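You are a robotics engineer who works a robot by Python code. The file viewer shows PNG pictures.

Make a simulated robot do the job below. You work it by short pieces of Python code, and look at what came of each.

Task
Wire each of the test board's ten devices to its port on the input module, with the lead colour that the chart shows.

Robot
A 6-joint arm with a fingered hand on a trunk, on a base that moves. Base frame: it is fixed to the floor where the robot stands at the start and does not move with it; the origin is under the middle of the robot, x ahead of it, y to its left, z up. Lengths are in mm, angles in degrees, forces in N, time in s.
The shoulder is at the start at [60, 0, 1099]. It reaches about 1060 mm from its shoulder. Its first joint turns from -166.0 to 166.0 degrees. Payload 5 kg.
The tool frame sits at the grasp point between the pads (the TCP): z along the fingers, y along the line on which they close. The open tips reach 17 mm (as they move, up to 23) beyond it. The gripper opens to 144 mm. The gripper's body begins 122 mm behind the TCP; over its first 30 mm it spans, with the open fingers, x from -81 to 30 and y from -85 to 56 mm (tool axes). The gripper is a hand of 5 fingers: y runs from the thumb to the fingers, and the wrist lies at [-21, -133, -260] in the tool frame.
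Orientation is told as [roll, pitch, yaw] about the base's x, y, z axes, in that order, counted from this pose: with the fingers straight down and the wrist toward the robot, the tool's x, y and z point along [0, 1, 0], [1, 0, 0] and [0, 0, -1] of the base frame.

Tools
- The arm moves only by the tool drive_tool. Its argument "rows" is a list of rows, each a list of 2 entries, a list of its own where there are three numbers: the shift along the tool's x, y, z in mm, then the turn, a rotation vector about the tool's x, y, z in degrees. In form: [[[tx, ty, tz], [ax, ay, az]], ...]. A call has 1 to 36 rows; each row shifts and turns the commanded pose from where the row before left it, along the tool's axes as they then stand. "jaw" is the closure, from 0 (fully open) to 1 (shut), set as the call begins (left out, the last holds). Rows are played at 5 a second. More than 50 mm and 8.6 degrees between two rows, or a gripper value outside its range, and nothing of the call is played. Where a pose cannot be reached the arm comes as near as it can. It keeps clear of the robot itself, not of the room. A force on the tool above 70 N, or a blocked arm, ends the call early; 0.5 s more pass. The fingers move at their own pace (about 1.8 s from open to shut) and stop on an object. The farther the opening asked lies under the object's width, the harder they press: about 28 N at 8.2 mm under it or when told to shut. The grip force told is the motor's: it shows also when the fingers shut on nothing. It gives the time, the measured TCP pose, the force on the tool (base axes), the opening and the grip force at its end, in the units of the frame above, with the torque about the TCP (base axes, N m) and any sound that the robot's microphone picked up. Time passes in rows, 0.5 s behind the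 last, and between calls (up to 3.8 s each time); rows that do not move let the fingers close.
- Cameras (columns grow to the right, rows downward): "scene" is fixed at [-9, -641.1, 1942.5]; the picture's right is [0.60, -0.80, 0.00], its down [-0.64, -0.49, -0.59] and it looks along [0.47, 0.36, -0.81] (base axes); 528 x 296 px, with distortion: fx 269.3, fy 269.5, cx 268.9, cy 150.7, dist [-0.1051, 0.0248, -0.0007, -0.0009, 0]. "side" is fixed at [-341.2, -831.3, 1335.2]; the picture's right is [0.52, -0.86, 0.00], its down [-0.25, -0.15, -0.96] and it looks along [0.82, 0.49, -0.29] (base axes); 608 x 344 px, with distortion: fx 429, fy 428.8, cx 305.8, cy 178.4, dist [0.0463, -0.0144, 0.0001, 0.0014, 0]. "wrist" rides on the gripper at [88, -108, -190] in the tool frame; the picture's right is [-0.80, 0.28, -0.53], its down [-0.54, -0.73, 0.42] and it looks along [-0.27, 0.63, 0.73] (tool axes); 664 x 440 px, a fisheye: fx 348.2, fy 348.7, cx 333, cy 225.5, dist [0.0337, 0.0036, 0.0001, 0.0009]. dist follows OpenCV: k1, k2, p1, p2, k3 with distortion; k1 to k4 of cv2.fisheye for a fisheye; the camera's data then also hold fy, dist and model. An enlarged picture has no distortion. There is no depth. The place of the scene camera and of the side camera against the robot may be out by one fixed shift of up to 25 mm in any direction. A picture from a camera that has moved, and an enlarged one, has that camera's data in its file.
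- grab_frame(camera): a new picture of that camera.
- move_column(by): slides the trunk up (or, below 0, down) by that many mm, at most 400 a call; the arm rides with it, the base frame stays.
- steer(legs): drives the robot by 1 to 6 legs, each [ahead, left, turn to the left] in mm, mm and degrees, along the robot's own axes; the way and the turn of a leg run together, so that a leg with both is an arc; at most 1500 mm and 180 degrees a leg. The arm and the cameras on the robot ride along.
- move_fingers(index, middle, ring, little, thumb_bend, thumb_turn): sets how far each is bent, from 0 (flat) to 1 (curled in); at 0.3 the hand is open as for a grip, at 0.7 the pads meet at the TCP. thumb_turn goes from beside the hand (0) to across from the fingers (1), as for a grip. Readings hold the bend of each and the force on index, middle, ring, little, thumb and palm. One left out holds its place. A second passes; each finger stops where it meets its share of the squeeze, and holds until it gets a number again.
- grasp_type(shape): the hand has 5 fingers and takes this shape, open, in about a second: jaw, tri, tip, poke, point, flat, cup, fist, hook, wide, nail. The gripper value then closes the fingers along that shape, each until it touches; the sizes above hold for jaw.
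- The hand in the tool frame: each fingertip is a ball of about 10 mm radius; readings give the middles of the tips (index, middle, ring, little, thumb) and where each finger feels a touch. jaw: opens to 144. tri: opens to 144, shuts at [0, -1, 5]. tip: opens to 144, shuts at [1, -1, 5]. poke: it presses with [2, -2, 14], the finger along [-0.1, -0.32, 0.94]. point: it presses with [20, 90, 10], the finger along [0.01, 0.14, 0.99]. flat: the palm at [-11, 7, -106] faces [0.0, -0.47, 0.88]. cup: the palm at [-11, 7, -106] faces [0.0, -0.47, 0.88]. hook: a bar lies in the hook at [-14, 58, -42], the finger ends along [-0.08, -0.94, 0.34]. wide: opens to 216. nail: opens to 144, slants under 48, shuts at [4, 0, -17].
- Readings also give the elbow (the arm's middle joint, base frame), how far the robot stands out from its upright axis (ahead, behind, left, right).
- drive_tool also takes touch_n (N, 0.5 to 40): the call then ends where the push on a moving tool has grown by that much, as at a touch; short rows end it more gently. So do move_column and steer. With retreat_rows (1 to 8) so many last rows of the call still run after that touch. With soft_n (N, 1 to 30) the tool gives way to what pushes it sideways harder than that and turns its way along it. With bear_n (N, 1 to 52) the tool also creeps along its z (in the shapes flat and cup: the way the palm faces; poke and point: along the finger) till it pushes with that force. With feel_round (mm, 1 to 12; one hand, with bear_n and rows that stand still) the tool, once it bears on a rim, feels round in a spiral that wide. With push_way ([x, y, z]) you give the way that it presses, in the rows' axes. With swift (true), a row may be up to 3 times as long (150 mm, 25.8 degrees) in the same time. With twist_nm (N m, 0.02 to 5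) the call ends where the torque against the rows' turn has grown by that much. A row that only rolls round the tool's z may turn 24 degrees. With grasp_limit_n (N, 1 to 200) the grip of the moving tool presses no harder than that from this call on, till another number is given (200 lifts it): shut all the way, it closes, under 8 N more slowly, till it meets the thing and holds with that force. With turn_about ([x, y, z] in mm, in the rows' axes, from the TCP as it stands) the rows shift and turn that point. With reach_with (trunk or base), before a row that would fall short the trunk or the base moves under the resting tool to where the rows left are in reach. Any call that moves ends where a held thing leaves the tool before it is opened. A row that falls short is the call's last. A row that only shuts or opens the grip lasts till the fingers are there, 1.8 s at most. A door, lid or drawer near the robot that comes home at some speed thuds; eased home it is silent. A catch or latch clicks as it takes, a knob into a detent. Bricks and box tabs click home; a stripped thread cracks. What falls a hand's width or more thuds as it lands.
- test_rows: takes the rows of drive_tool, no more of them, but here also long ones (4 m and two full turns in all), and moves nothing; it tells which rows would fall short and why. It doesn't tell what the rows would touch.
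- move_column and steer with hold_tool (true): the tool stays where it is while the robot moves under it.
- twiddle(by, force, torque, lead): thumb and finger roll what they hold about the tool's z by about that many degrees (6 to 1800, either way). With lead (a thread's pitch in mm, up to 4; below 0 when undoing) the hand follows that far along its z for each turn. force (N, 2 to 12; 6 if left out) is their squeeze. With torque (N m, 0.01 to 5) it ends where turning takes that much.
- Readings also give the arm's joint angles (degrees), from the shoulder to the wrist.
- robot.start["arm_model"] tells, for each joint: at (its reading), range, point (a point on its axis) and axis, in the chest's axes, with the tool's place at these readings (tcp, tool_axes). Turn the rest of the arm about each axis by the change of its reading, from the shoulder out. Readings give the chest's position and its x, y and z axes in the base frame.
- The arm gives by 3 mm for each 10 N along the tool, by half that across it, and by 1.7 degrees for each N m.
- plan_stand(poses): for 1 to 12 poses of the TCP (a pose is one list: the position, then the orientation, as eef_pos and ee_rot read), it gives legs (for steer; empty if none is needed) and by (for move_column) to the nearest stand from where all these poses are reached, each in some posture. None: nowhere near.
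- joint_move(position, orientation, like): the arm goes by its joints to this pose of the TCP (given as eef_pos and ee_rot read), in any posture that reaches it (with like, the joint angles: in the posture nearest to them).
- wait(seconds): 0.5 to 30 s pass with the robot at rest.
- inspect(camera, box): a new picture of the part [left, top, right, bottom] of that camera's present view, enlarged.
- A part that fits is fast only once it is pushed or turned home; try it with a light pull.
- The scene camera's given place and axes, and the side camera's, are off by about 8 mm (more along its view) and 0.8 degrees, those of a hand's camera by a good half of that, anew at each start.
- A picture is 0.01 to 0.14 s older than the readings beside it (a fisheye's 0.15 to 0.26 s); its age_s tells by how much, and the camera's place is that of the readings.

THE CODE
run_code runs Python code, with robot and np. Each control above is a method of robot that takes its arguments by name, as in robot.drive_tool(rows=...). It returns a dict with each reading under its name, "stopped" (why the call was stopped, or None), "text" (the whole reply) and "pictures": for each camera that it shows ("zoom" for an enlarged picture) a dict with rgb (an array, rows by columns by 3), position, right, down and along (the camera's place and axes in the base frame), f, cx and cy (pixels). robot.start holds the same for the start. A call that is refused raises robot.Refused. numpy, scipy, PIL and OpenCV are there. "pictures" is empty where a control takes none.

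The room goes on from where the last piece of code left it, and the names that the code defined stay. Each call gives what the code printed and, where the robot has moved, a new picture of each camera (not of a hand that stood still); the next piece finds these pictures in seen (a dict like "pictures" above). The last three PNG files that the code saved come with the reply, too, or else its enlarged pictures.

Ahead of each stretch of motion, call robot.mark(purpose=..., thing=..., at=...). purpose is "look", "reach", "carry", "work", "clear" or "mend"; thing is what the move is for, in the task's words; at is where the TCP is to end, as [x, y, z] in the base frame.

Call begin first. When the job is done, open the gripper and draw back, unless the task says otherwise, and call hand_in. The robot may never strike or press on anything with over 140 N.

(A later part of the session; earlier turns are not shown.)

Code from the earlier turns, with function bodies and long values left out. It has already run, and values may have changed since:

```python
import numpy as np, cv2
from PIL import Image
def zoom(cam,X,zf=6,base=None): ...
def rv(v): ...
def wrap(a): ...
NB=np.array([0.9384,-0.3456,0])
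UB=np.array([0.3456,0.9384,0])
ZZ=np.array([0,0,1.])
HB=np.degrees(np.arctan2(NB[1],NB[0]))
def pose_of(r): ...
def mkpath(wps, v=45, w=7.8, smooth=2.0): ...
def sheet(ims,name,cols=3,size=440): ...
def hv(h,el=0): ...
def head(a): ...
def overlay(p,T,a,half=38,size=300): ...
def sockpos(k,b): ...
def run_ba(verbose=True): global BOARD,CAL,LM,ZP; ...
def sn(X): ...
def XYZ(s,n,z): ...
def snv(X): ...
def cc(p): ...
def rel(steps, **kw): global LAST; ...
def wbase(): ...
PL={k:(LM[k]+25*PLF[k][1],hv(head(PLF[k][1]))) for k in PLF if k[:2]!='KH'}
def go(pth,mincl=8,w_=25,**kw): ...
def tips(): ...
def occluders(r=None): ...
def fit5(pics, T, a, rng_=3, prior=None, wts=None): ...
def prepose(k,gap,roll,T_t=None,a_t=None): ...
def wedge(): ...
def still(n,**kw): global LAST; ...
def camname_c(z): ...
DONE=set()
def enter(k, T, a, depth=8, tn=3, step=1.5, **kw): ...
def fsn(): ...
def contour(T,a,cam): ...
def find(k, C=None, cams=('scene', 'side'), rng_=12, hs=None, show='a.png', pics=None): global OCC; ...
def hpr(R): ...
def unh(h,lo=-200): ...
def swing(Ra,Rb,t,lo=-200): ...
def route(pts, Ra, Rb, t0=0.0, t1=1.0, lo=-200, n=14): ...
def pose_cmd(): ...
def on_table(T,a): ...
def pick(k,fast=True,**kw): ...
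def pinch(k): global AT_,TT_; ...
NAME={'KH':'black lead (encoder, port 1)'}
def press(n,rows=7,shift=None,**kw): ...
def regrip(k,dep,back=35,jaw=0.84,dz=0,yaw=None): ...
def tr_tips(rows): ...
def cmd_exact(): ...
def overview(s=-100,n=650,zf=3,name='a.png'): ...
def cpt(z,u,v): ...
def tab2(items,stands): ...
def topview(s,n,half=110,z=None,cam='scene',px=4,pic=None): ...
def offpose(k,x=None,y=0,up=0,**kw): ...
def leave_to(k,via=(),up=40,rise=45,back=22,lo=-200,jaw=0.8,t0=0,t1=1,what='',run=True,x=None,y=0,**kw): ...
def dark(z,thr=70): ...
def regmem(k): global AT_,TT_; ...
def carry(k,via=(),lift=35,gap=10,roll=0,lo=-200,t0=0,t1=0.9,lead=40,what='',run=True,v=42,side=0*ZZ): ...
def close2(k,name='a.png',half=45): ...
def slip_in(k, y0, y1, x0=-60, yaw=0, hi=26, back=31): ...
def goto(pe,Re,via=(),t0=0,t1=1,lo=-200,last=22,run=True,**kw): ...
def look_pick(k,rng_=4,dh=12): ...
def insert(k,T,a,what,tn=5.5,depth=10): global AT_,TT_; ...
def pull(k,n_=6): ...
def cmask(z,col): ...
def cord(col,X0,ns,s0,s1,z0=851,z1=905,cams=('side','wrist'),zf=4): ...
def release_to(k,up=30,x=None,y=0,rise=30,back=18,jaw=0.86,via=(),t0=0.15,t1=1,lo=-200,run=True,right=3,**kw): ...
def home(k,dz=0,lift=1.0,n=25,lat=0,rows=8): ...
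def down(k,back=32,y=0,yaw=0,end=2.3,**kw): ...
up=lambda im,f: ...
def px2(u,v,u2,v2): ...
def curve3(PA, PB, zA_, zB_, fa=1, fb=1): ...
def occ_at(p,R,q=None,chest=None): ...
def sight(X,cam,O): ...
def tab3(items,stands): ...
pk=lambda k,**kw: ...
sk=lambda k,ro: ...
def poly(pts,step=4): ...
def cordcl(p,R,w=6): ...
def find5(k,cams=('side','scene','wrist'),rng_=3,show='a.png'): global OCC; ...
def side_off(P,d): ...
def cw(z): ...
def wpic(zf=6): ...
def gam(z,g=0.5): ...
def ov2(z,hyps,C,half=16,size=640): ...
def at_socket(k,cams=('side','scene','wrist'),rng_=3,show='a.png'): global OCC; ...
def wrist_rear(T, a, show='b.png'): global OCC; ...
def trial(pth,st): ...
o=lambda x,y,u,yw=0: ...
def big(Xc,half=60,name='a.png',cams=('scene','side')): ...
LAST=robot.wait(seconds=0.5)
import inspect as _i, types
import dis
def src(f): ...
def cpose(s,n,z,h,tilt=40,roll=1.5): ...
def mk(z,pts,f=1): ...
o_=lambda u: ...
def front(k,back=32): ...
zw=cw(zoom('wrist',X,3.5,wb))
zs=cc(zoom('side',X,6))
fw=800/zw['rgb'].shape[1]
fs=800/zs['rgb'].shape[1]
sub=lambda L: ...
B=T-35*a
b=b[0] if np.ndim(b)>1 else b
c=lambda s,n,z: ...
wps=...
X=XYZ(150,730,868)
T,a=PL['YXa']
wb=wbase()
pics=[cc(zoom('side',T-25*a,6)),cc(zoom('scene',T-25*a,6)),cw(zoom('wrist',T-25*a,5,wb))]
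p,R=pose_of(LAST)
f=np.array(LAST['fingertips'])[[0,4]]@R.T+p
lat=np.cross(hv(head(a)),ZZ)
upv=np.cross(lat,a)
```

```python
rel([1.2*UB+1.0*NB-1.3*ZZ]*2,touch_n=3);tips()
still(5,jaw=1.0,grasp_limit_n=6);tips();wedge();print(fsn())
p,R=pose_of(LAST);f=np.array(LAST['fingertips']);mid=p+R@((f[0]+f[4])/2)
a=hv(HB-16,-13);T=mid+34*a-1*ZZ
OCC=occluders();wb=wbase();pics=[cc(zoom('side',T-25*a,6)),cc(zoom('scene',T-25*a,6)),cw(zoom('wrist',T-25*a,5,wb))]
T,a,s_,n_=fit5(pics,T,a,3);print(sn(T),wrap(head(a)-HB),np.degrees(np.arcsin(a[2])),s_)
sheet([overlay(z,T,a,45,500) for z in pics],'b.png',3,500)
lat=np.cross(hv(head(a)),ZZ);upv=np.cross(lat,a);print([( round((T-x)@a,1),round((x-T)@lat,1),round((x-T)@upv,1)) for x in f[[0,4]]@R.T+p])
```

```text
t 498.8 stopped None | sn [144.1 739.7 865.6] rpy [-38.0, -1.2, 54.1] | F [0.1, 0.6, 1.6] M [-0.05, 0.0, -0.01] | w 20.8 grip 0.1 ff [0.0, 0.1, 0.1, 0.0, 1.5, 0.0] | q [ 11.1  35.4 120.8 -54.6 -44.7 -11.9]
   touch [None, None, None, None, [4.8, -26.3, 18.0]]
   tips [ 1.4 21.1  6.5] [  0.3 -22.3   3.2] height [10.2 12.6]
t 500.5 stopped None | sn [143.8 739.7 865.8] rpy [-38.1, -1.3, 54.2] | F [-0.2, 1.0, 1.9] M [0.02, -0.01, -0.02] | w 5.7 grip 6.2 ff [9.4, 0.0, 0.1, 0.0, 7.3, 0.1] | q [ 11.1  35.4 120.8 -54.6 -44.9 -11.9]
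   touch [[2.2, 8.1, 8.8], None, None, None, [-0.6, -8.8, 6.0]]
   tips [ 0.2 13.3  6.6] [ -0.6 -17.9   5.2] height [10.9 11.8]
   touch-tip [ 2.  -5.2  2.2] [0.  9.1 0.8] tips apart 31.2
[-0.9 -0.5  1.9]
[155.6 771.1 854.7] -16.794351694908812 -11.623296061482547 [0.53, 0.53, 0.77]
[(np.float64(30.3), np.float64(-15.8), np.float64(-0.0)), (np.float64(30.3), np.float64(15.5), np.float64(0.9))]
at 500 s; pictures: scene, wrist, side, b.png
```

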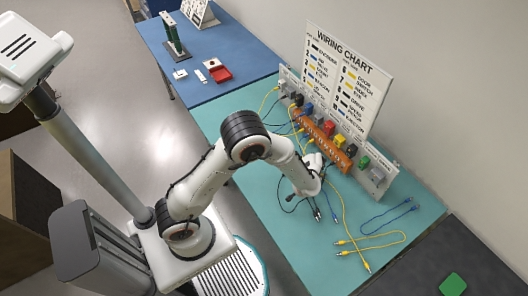

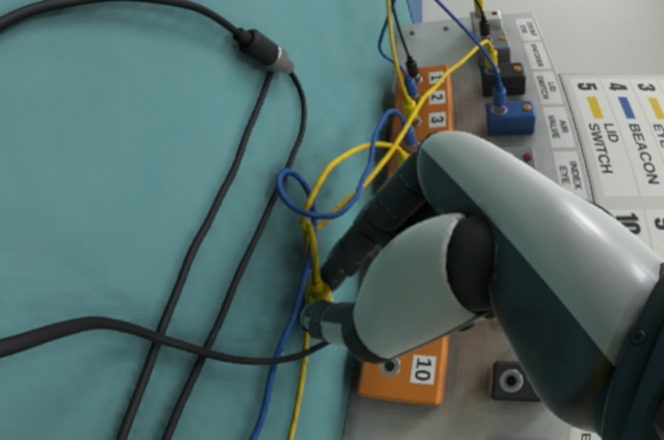

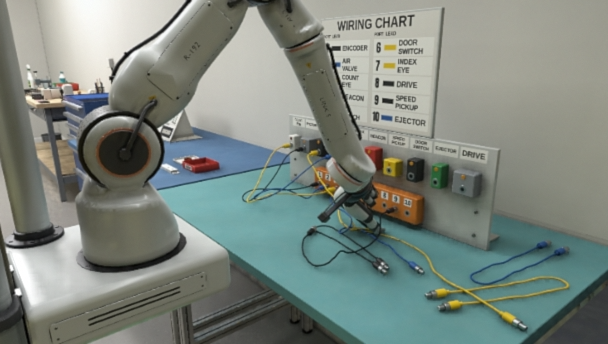

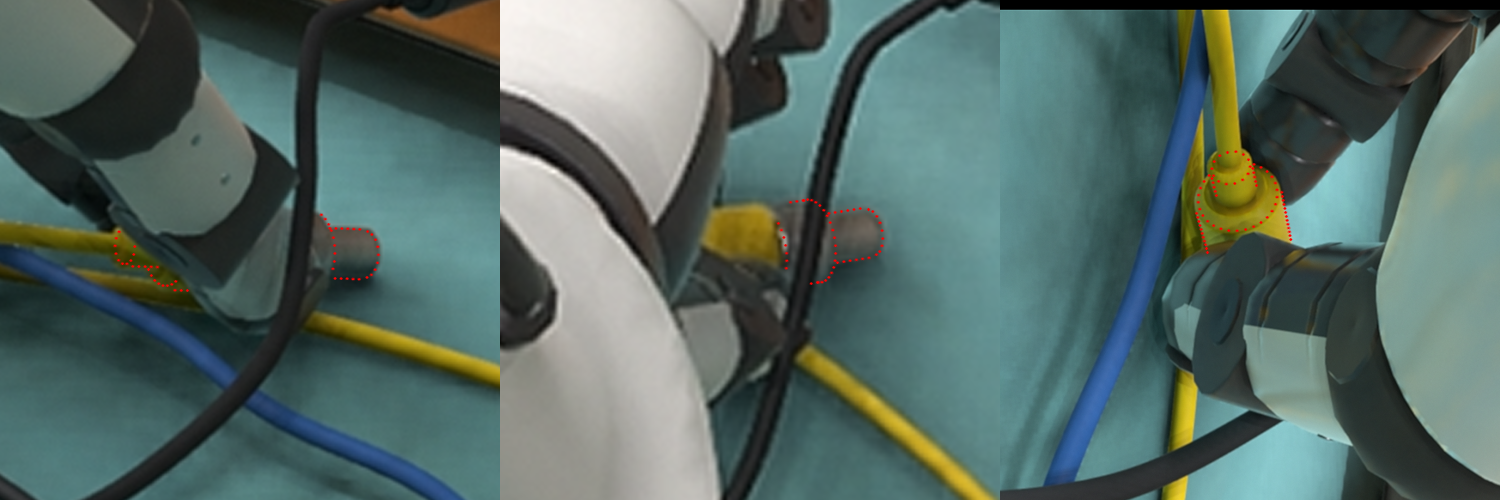

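```python
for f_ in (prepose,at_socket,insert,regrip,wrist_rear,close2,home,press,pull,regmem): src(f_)
TT_,AT_=R.T@(T-p),R.T@a
NAME['YX']='yellow lead (door switch, port 6)';NAME['YR']='yellow lead (index eye, port 7)'
pth=carry('P6',via=[XYZ(75,742,897)],lift=14,side=30*UB-4*NB,roll=10,lead=22,t1=0.85,run=False,v=22);print(len(pth))
for P_,R_ in pth: print(snv(P_+R_@TT_).round(),np.round(hpr(R_)),end='; ')
```

```text
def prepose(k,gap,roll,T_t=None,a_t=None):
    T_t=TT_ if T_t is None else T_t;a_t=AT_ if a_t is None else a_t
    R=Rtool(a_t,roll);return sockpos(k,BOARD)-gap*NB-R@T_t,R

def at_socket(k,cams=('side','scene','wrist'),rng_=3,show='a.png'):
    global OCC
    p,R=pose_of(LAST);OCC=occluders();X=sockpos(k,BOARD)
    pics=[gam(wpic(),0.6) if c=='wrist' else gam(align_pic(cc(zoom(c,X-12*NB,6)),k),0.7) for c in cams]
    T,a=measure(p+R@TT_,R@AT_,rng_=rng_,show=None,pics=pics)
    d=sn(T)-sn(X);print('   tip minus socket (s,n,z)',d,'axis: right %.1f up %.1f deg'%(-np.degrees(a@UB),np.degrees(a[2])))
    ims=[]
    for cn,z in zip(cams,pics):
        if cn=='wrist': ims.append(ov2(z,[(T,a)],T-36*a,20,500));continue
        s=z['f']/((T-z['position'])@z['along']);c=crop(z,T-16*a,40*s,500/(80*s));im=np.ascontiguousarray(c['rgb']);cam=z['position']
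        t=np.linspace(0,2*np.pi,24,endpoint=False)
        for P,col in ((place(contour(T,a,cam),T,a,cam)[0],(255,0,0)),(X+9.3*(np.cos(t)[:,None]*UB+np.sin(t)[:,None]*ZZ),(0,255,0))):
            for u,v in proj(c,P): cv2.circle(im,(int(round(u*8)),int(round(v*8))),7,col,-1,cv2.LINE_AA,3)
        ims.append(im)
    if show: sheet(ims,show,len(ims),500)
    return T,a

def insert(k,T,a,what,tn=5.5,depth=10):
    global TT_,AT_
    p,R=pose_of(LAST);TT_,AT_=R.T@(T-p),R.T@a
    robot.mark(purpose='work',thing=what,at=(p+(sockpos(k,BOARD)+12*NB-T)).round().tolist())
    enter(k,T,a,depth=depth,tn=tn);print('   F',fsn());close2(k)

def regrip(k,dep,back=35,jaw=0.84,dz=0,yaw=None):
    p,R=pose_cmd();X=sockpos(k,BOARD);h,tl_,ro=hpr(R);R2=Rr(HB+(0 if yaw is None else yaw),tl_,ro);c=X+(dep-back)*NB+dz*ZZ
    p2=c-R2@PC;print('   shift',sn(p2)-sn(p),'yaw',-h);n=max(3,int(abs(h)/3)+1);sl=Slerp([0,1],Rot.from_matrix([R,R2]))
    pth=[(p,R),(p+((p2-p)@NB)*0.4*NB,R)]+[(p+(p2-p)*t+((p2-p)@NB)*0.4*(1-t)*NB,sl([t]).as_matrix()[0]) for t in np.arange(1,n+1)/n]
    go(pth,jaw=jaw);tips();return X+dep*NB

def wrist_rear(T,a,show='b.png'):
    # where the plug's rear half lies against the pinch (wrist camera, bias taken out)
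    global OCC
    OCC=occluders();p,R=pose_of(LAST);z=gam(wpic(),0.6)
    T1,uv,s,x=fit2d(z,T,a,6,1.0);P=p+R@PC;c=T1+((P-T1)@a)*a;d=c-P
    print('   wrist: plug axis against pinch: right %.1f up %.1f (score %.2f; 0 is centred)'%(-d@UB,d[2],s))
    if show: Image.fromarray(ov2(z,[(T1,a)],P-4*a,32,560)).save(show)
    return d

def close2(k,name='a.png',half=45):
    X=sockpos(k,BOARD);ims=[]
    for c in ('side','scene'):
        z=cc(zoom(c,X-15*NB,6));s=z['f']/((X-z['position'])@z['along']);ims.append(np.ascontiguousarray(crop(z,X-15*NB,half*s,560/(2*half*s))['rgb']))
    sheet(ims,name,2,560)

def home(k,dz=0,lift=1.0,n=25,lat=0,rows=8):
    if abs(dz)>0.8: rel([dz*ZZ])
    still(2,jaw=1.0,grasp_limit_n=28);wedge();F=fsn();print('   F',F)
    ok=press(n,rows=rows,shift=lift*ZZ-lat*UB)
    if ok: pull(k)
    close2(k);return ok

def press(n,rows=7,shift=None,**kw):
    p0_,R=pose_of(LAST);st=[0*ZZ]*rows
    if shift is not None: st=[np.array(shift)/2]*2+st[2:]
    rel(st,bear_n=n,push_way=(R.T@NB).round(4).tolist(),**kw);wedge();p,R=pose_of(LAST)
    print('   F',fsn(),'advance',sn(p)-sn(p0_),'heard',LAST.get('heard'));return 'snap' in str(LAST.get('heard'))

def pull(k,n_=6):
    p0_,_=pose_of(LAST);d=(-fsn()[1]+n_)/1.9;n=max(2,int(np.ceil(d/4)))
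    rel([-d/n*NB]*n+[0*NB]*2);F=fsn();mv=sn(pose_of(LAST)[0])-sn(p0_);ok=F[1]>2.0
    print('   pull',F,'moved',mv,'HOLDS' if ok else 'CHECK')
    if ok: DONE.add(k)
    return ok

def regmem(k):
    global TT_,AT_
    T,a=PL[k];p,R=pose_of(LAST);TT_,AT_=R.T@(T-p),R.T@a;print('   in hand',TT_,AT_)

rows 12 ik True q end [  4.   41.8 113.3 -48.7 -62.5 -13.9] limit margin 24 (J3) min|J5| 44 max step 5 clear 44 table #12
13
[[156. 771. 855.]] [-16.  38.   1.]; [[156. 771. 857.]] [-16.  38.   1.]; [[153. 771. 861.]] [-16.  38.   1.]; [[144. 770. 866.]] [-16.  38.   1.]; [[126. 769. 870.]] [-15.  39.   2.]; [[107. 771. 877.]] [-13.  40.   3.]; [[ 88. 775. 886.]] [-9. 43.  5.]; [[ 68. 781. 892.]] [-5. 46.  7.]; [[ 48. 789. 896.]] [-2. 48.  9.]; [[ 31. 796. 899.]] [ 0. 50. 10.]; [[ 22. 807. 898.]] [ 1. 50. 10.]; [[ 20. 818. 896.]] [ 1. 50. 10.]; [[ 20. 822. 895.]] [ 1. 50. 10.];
at 500 s; pictures: none, as the robot has not moved
```

```python
carry('P6',via=[XYZ(75,742,897)],lift=14,side=30*UB-4*NB,roll=10,lead=22,t1=0.85,v=20,what='yellow lead (door switch) plug to port 6');print(fsn())
T,a=at_socket('P6',rng_=4)
zA,zB=overview(80,690,3.2,'b.png')
```

```text
rows 12 ik True q end [  4.   41.8 113.3 -48.7 -62.5 -13.9] limit margin 24 (J3) min|J5| 44 max step 4 clear 44 table #12
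t 503.3 stopped None | sn [ 18.7 784.5 901.7] rpy [-50.0, -10.1, 71.2] | F [-0.9, -0.4, 0.2] M [0.0, 0.01, 0.02] | w 3.0 grip 6.4 ff [8.2, 0.1, 0.0, 0.0, 8.3, 0.1] | q [  4.   41.6 113.7 -48.5 -62.8 -13.9]
   err [ 0.3 -2.1  2.4] 0.17
   touch [[2.1, 5.3, 6.9], None, None, None, [-0.4, -9.5, 6.7]]
   touch-tip [ 0.7 -6.8 -0.6] [0.7 8.7 1.6] tips apart 30.5
[ 0.7 -0.7  0.2]
   sockets side [('P6', [0.1, -0.1], 0.91), ('P7', [0.1, -0.1], 0.95), ('P8', [0.1, -0.0], 0.91)]
   sockets scene [('P6', [-0.2, 0.4], 0.81), ('P7', [0.3, 0.8], 0.81), ('P8', [-0.3, 0.2], 0.82), ('D6', [0.1, 0.2], 0.84), ('D7', [-0.2, -0.4], 0.85)]
   in hand: tip [-20.    0.3  33.2] tilt 48.9 yaw 1.8 pinch 33.6 behind tip, axis off pinch [1.9 2.3 1.6] [0.62, 0.59, 0.74] [8, 19, 77]
   tip minus socket (s,n,z) [-3.3 -8.8  1. ] axis: right -2.5 up 1.4 deg
at 504 s; pictures: scene, wrist, side, a.png, b.png
```

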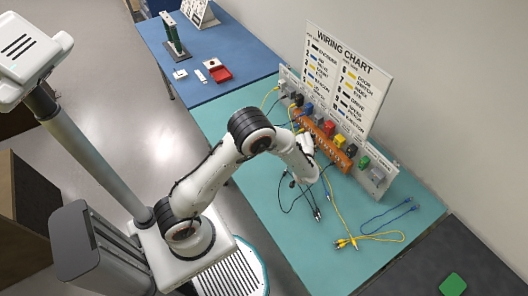

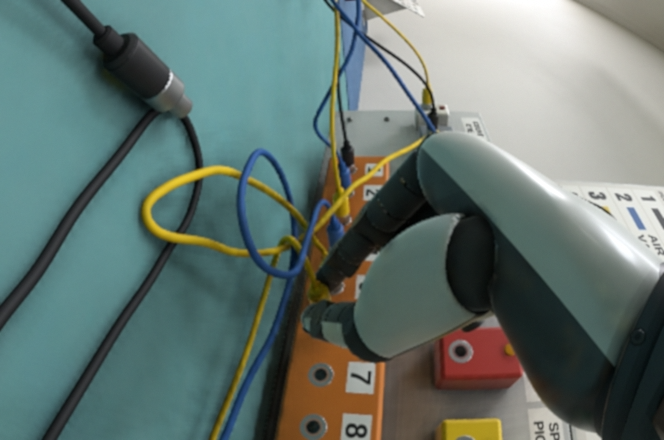

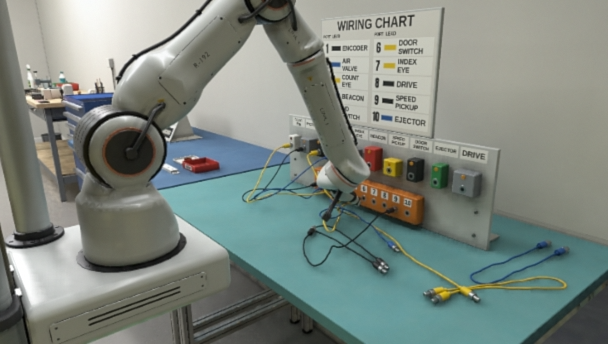

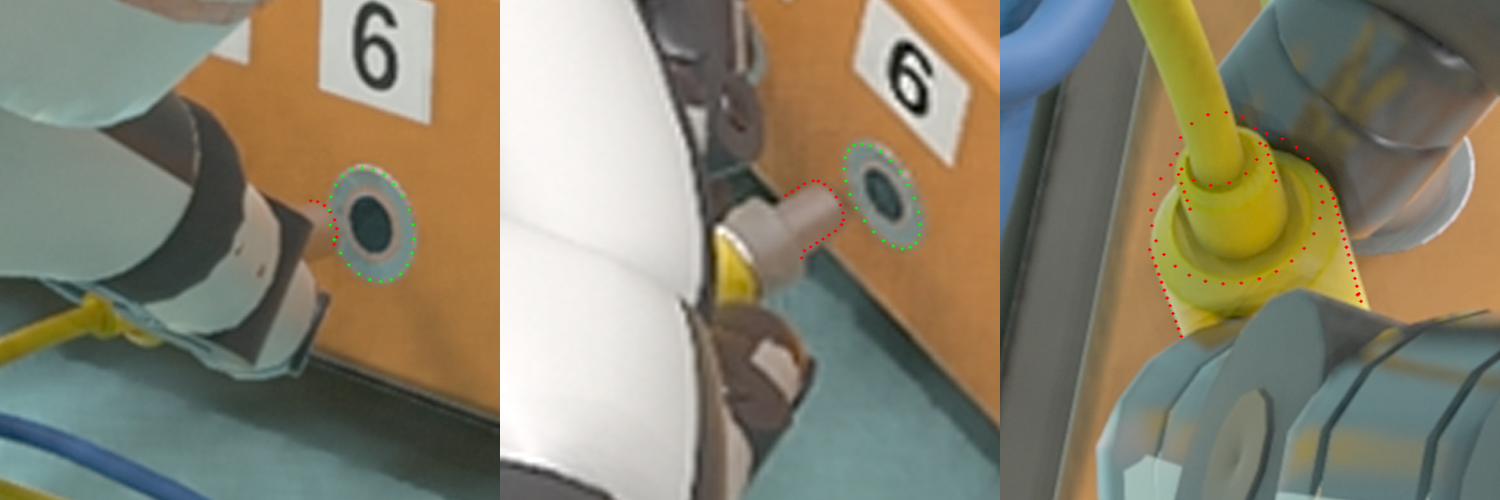

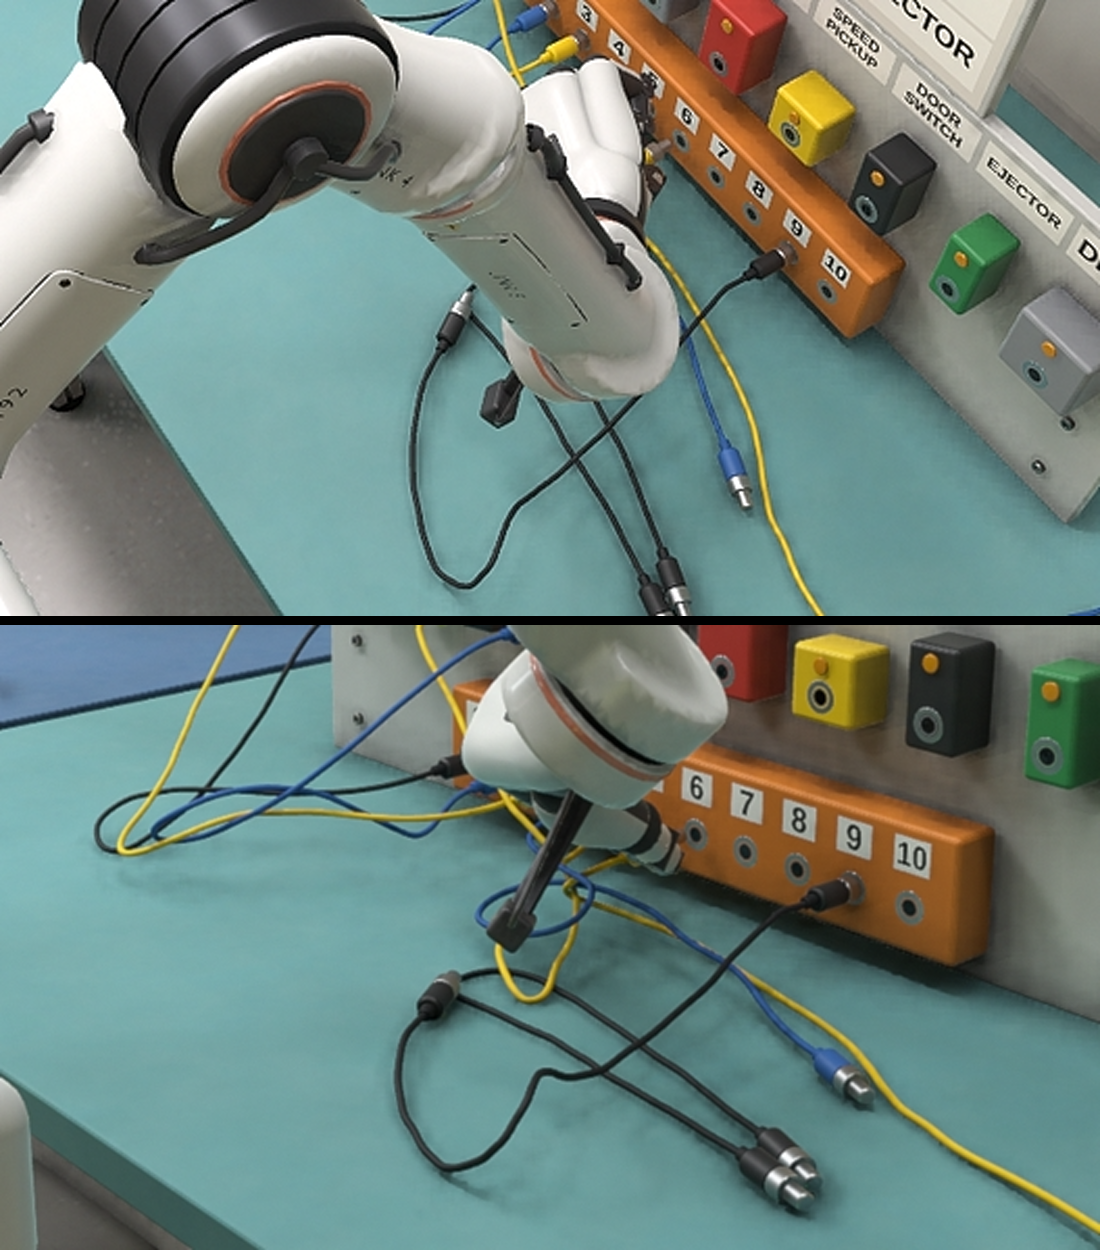

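```python
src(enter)
insert('P6',T,a,'yellow lead (door switch) plug into port 6',tn=6.5)
p,R=pose_of(LAST);print(sn(p+R@TT_)-sn(sockpos('P6',BOARD)));wedge();wrist_rear(p+R@TT_,R@AT_)
```

```text
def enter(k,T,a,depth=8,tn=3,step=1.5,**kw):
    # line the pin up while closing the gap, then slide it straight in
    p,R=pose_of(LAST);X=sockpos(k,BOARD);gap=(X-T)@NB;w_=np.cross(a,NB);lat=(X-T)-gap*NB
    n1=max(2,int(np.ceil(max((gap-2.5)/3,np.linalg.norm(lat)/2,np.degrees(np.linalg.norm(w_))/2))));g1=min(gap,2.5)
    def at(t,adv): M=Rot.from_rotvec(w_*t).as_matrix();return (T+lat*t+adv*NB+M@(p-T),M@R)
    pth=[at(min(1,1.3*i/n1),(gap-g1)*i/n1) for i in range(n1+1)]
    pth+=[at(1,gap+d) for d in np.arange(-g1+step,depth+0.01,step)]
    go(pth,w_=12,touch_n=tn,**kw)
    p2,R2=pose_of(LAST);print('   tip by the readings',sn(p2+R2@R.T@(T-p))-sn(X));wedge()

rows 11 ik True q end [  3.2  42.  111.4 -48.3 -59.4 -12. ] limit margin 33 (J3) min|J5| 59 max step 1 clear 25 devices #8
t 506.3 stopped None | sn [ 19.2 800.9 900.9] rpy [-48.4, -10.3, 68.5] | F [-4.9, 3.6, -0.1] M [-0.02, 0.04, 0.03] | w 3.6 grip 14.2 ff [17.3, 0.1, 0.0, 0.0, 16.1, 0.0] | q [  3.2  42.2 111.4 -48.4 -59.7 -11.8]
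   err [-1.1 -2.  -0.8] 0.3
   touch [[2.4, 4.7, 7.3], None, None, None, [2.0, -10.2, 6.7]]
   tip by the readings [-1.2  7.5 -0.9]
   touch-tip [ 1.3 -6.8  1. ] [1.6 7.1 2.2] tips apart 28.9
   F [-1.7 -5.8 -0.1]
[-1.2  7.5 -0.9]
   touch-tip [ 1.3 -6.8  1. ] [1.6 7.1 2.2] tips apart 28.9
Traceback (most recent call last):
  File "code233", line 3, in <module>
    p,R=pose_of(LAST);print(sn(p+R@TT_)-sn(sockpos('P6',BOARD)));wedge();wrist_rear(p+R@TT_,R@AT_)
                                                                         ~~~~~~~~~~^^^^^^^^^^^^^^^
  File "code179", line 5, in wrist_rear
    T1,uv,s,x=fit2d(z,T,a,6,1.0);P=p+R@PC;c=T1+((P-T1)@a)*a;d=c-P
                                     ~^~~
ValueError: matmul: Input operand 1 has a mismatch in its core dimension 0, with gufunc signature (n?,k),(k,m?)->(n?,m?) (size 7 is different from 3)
at 507 s; pictures: scene, wrist, side, a.png
```

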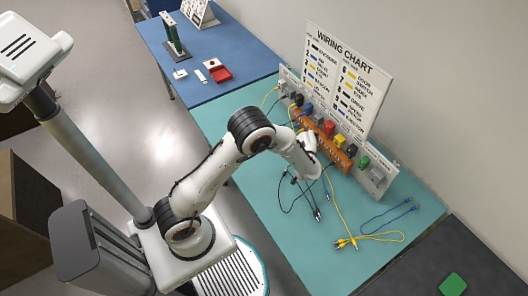

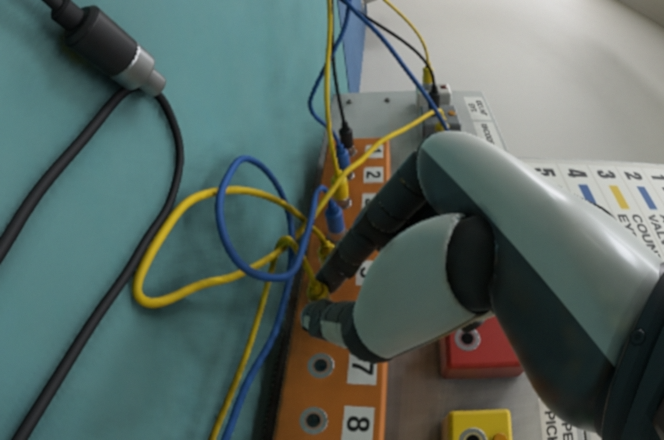

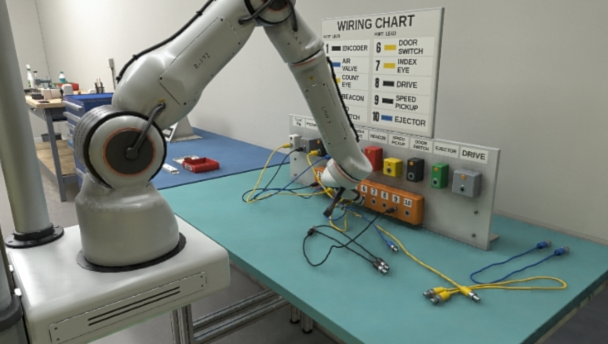

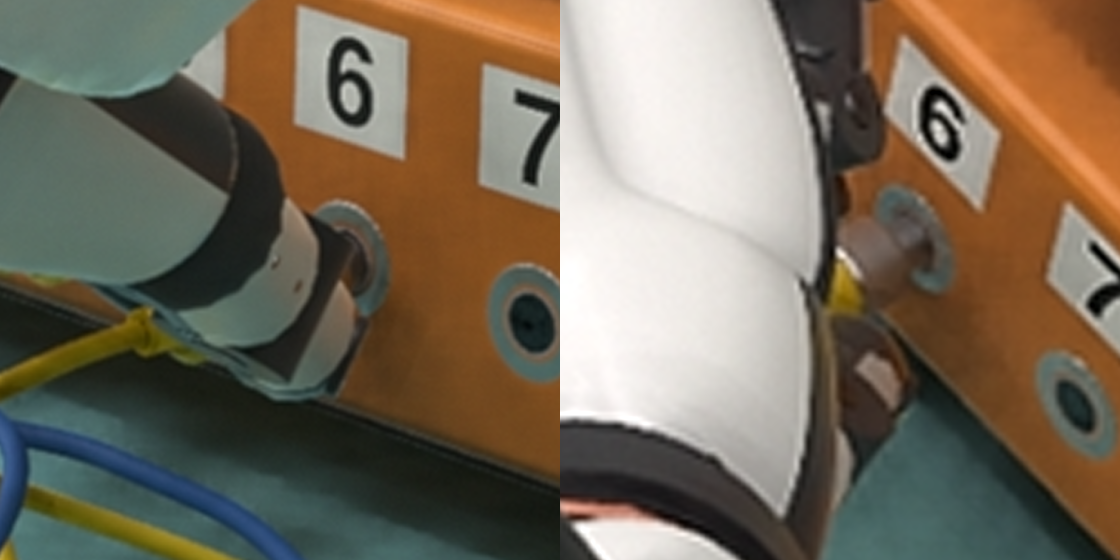

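```python
import linecache,re
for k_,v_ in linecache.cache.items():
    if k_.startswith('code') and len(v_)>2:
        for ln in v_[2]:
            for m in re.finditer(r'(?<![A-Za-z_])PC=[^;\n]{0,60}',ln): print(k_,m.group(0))
used=set()
def walk(co):
    used.update(i.argval for i in dis.get_instructions(co) if i.opname=='LOAD_GLOBAL')
    for c_ in co.co_consts:
        if hasattr(c_,'co_code'): walk(c_)
for k_,v_ in list(globals().items()):
    if isinstance(v_,types.FunctionType) and v_.__code__.co_filename.startswith('code'): walk(v_.__code__)
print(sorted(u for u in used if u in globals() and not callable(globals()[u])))
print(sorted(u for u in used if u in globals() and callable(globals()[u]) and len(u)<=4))
```

```text
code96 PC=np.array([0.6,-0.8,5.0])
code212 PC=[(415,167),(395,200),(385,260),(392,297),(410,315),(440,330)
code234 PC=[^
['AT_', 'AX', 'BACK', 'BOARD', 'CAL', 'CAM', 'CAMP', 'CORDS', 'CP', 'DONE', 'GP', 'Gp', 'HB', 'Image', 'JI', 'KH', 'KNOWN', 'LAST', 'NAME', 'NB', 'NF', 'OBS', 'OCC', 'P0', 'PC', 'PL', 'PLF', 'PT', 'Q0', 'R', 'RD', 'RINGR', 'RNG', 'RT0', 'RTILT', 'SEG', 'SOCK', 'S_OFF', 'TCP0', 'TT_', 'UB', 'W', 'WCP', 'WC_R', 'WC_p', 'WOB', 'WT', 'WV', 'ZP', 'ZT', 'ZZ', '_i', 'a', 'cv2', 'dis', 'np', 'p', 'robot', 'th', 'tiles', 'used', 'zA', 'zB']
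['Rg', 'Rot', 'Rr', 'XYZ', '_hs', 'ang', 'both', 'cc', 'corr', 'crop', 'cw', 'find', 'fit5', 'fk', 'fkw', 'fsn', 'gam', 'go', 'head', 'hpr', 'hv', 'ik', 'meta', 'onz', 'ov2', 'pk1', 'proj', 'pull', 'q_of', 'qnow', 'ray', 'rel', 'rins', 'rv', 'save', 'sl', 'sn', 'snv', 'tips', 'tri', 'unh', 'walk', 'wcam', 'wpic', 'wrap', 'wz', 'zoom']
at 507 s; pictures: none, as the robot has not moved
```

```python
PC=np.array([0.6,-0.8,5.0])
T=regrip('P6',6,back=34,jaw=0.89,dz=-1.0);wrist_rear(T,NB);close2('P6')
```

```text
shift [-0.1 -3.6 -3.2] yaw 1.7313787783481303
rows 4 ik True q end [  3.9  42.9 110.4 -50.7 -60.7 -10.6] limit margin 36 (J3) min|J5| 59 max step 1 clear 24 devices #8
t 507.8 stopped None | sn [ 20.  800.7 898.1] rpy [-48.3, -10.2, 69.7] | F [0.0, 0.6, -0.4] M [-0.04, 0.01, 0.02] | w 18.2 grip 0.0 ff [0.1, 0.0, 0.0, 0.1, 0.1, 0.1] | q [  3.8  42.8 110.7 -50.2 -60.4 -11. ]
   err [0.1 0.5 0.4] 0.53
   tips [ 1.4 19.4  6.4] [ -0.1 -20.4   5.2] height [46.4 41.3]
   wrist: plug axis against pinch: right -0.1 up 0.4 (score 0.58; 0 is centred)
at 508 s; pictures: scene, wrist, side, b.png, a.png
```

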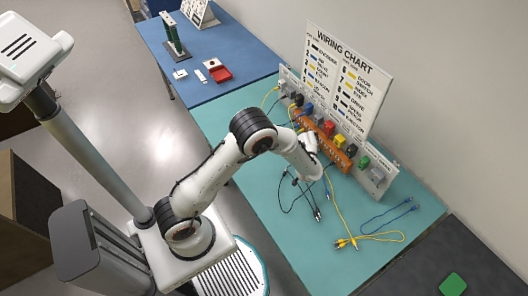

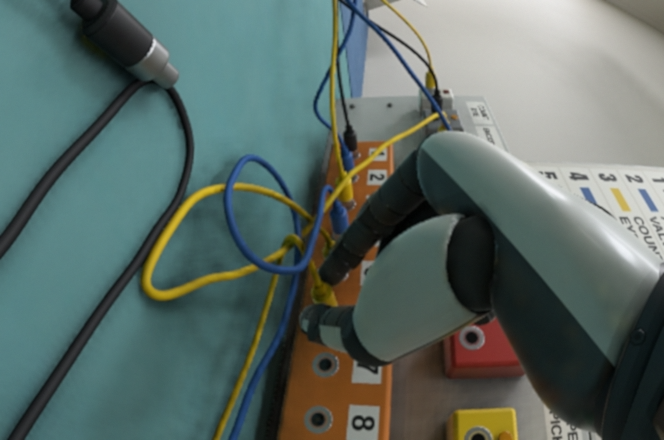

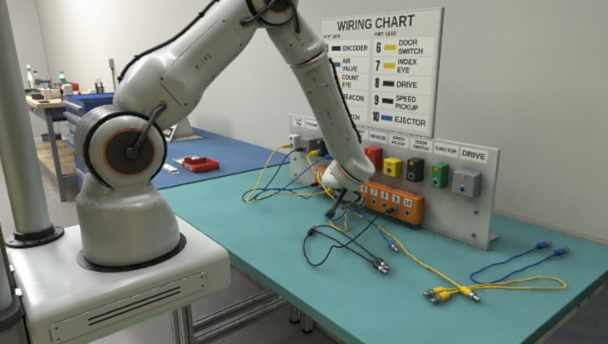

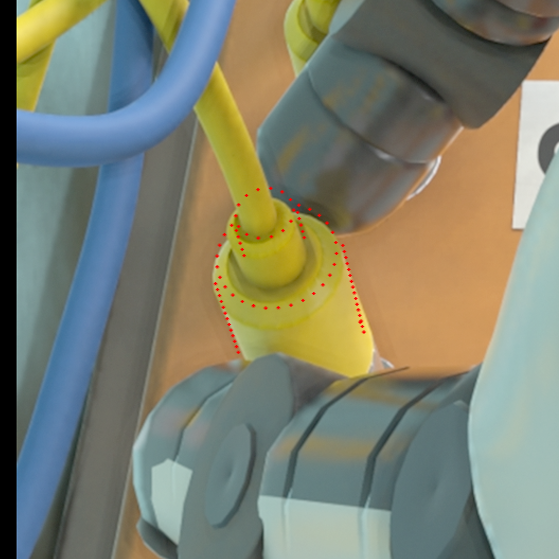

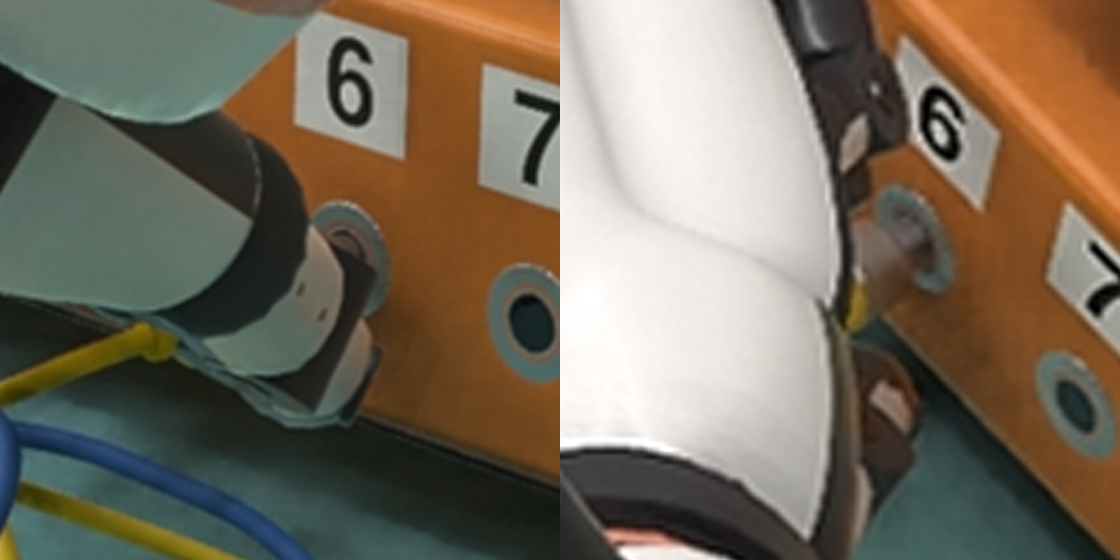

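```python
ok=home('P6',dz=0,lift=1.0,lat=0.3);print(ok,DONE)
```

```text
t 509.5 stopped None | sn [ 20.5 800.7 897.7] rpy [-48.4, -10.2, 69.7] | F [1.1, -1.9, 0.3] M [0.02, -0.01, -0.07] | w 8.2 grip 27.8 ff [26.1, 0.0, 0.1, 0.0, 28.0, 0.1] | q [  3.8  42.8 110.7 -50.1 -60.4 -11.1]
   touch [[1.7, 6.7, 6.4], None, None, None, [-0.2, -7.0, 3.6]]
   touch-tip [-0.2 -6.8  0.4] [-0.1  7.8  0.1] tips apart 28.5
   F [1.4 1.7 0.3]
t 511.2 stopped None | sn [ 19.8 804.7 897.1] rpy [-47.7, -10.2, 69.9] | F [-24.1, 4.3, 3.0] M [0.02, 0.08, -0.06] | w 9.0 grip 28.0 ff [29.9, 0.0, 0.1, 0.1, 34.4, 0.0] | q [  3.7  43.3 109.1 -51.8 -59.6  -9.3]
   touch [[2.7, 7.4, 4.8], None, None, None, [1.8, -7.5, 4.5]]
   touch-tip [-0.1 -6.  -0.4] [-0.1  7.5  0.3] tips apart 28.4
   F [  4.1 -24.1   3. ] advance [-0.7  4.  -0.6] heard None
False {'D4', 'D2', 'P2', 'P5', 'P9', 'P3', 'P1', 'P4', 'D1', 'D3'}
at 511 s; pictures: scene, wrist, side, a.png
```

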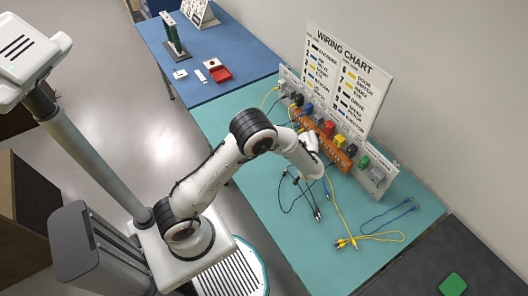

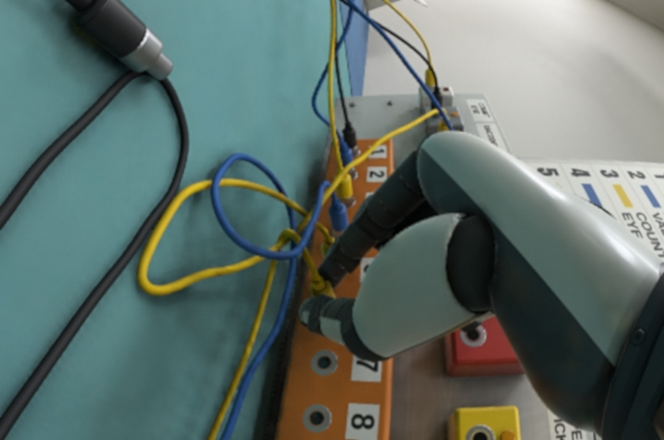

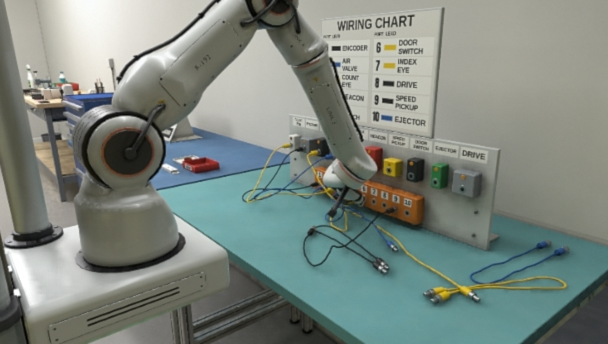

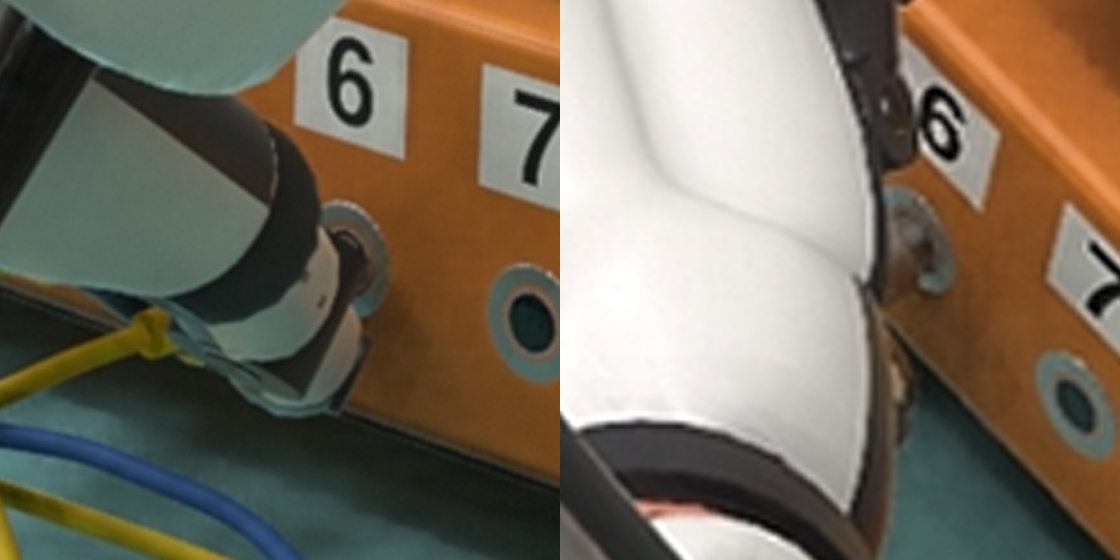

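```python
ok=press(26,rows=6,shift=-1.3*UB+1.0*ZZ)
if ok: pull('P6')
close2('P6');print(ok,DONE)
```

```text
t 512.6 stopped None | sn [ 20.5 808.8 899.5] rpy [-47.7, -10.2, 70.0] | F [-24.5, 5.2, 2.7] M [0.02, 0.12, 0.04] | w 9.1 grip 28.6 ff [31.3, 0.1, 0.0, 0.0, 33.1, 0.0] | q [  3.9  43.7 108.1 -52.7 -59.5  -8.4]
    heard snap
   touch [[2.7, 7.1, 5.0], None, None, None, [2.2, -7.4, 3.9]]
   touch-tip [-0.2 -6.8 -0.4] [ 0.3  7.6 -0.3] tips apart 28.9
   F [  3.4 -24.8   2.7] advance [0.7 4.1 2.4] heard snap
t 514.1 stopped None | sn [ 21.9 807.1 898.6] rpy [-48.5, -10.2, 70.1] | F [4.0, -1.4, -2.3] M [0.02, 0.0, 0.02] | w 8.7 grip 28.3 ff [27.3, 0.0, 0.0, 0.1, 27.8, 0.0] | q [  4.   43.2 109.4 -51.4 -60.4  -9.9]
   touch [[2.0, 6.8, 4.9], None, None, None, [1.2, -7.6, 4.4]]
   pull [-0.   4.2 -2.3] moved [ 1.5 -1.7 -0.9] HOLDS
True {'D4', 'D2', 'P6', 'P2', 'P5', 'P9', 'P3', 'P1', 'P4', 'D1', 'D3'}
at 514 s; pictures: scene, wrist, side, a.png
```

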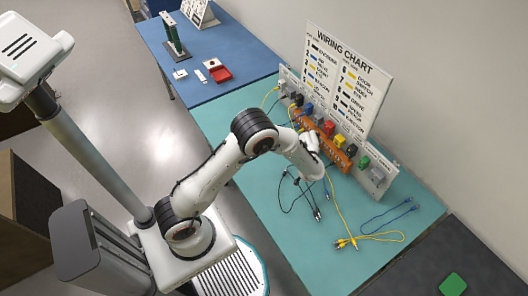

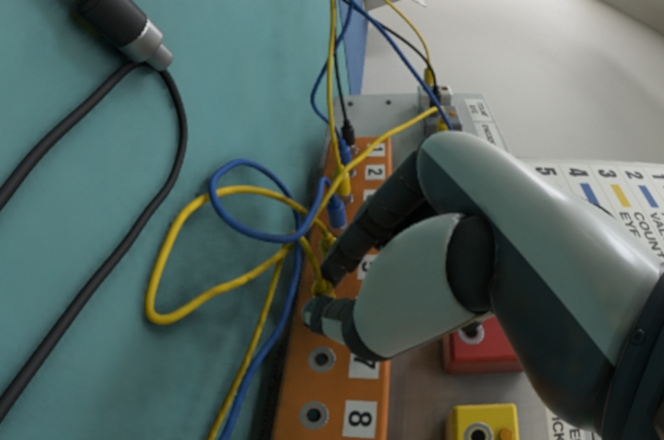

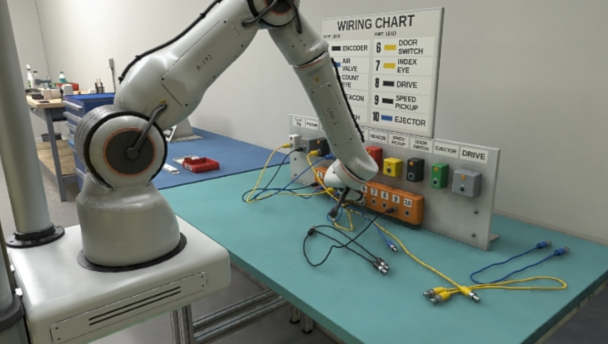

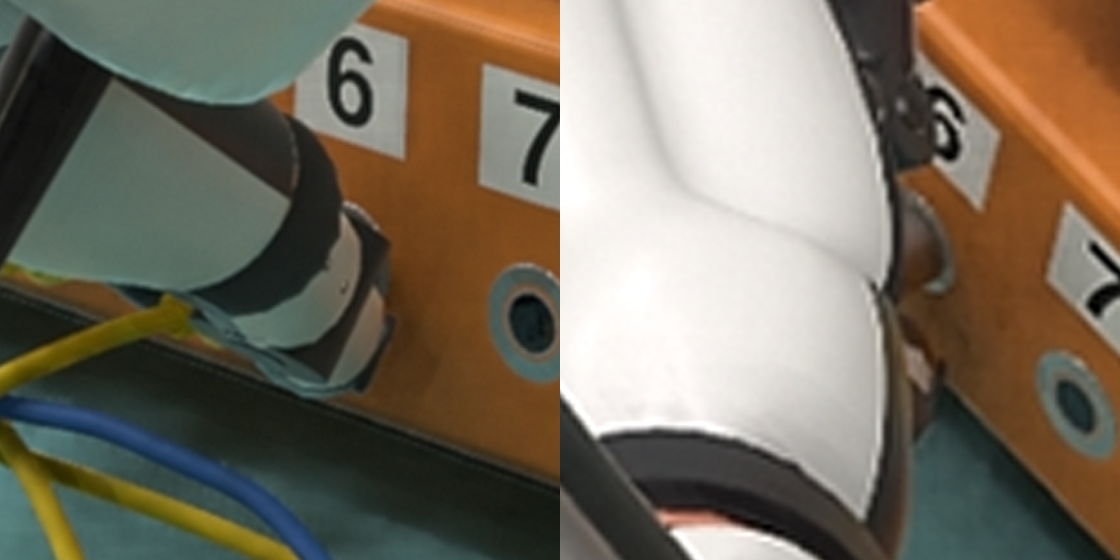

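```python
im,_=topview(380,690,210,px=2.6);Image.fromarray(im).save('a.png')
cr=big(XYZ(440,610,857),80,'b.png')
im,_=topview(460,900,150,px=3);Image.fromarray(im).save('c.png')
```

```text
at 514 s; pictures: a.png, b.png, c.png
```

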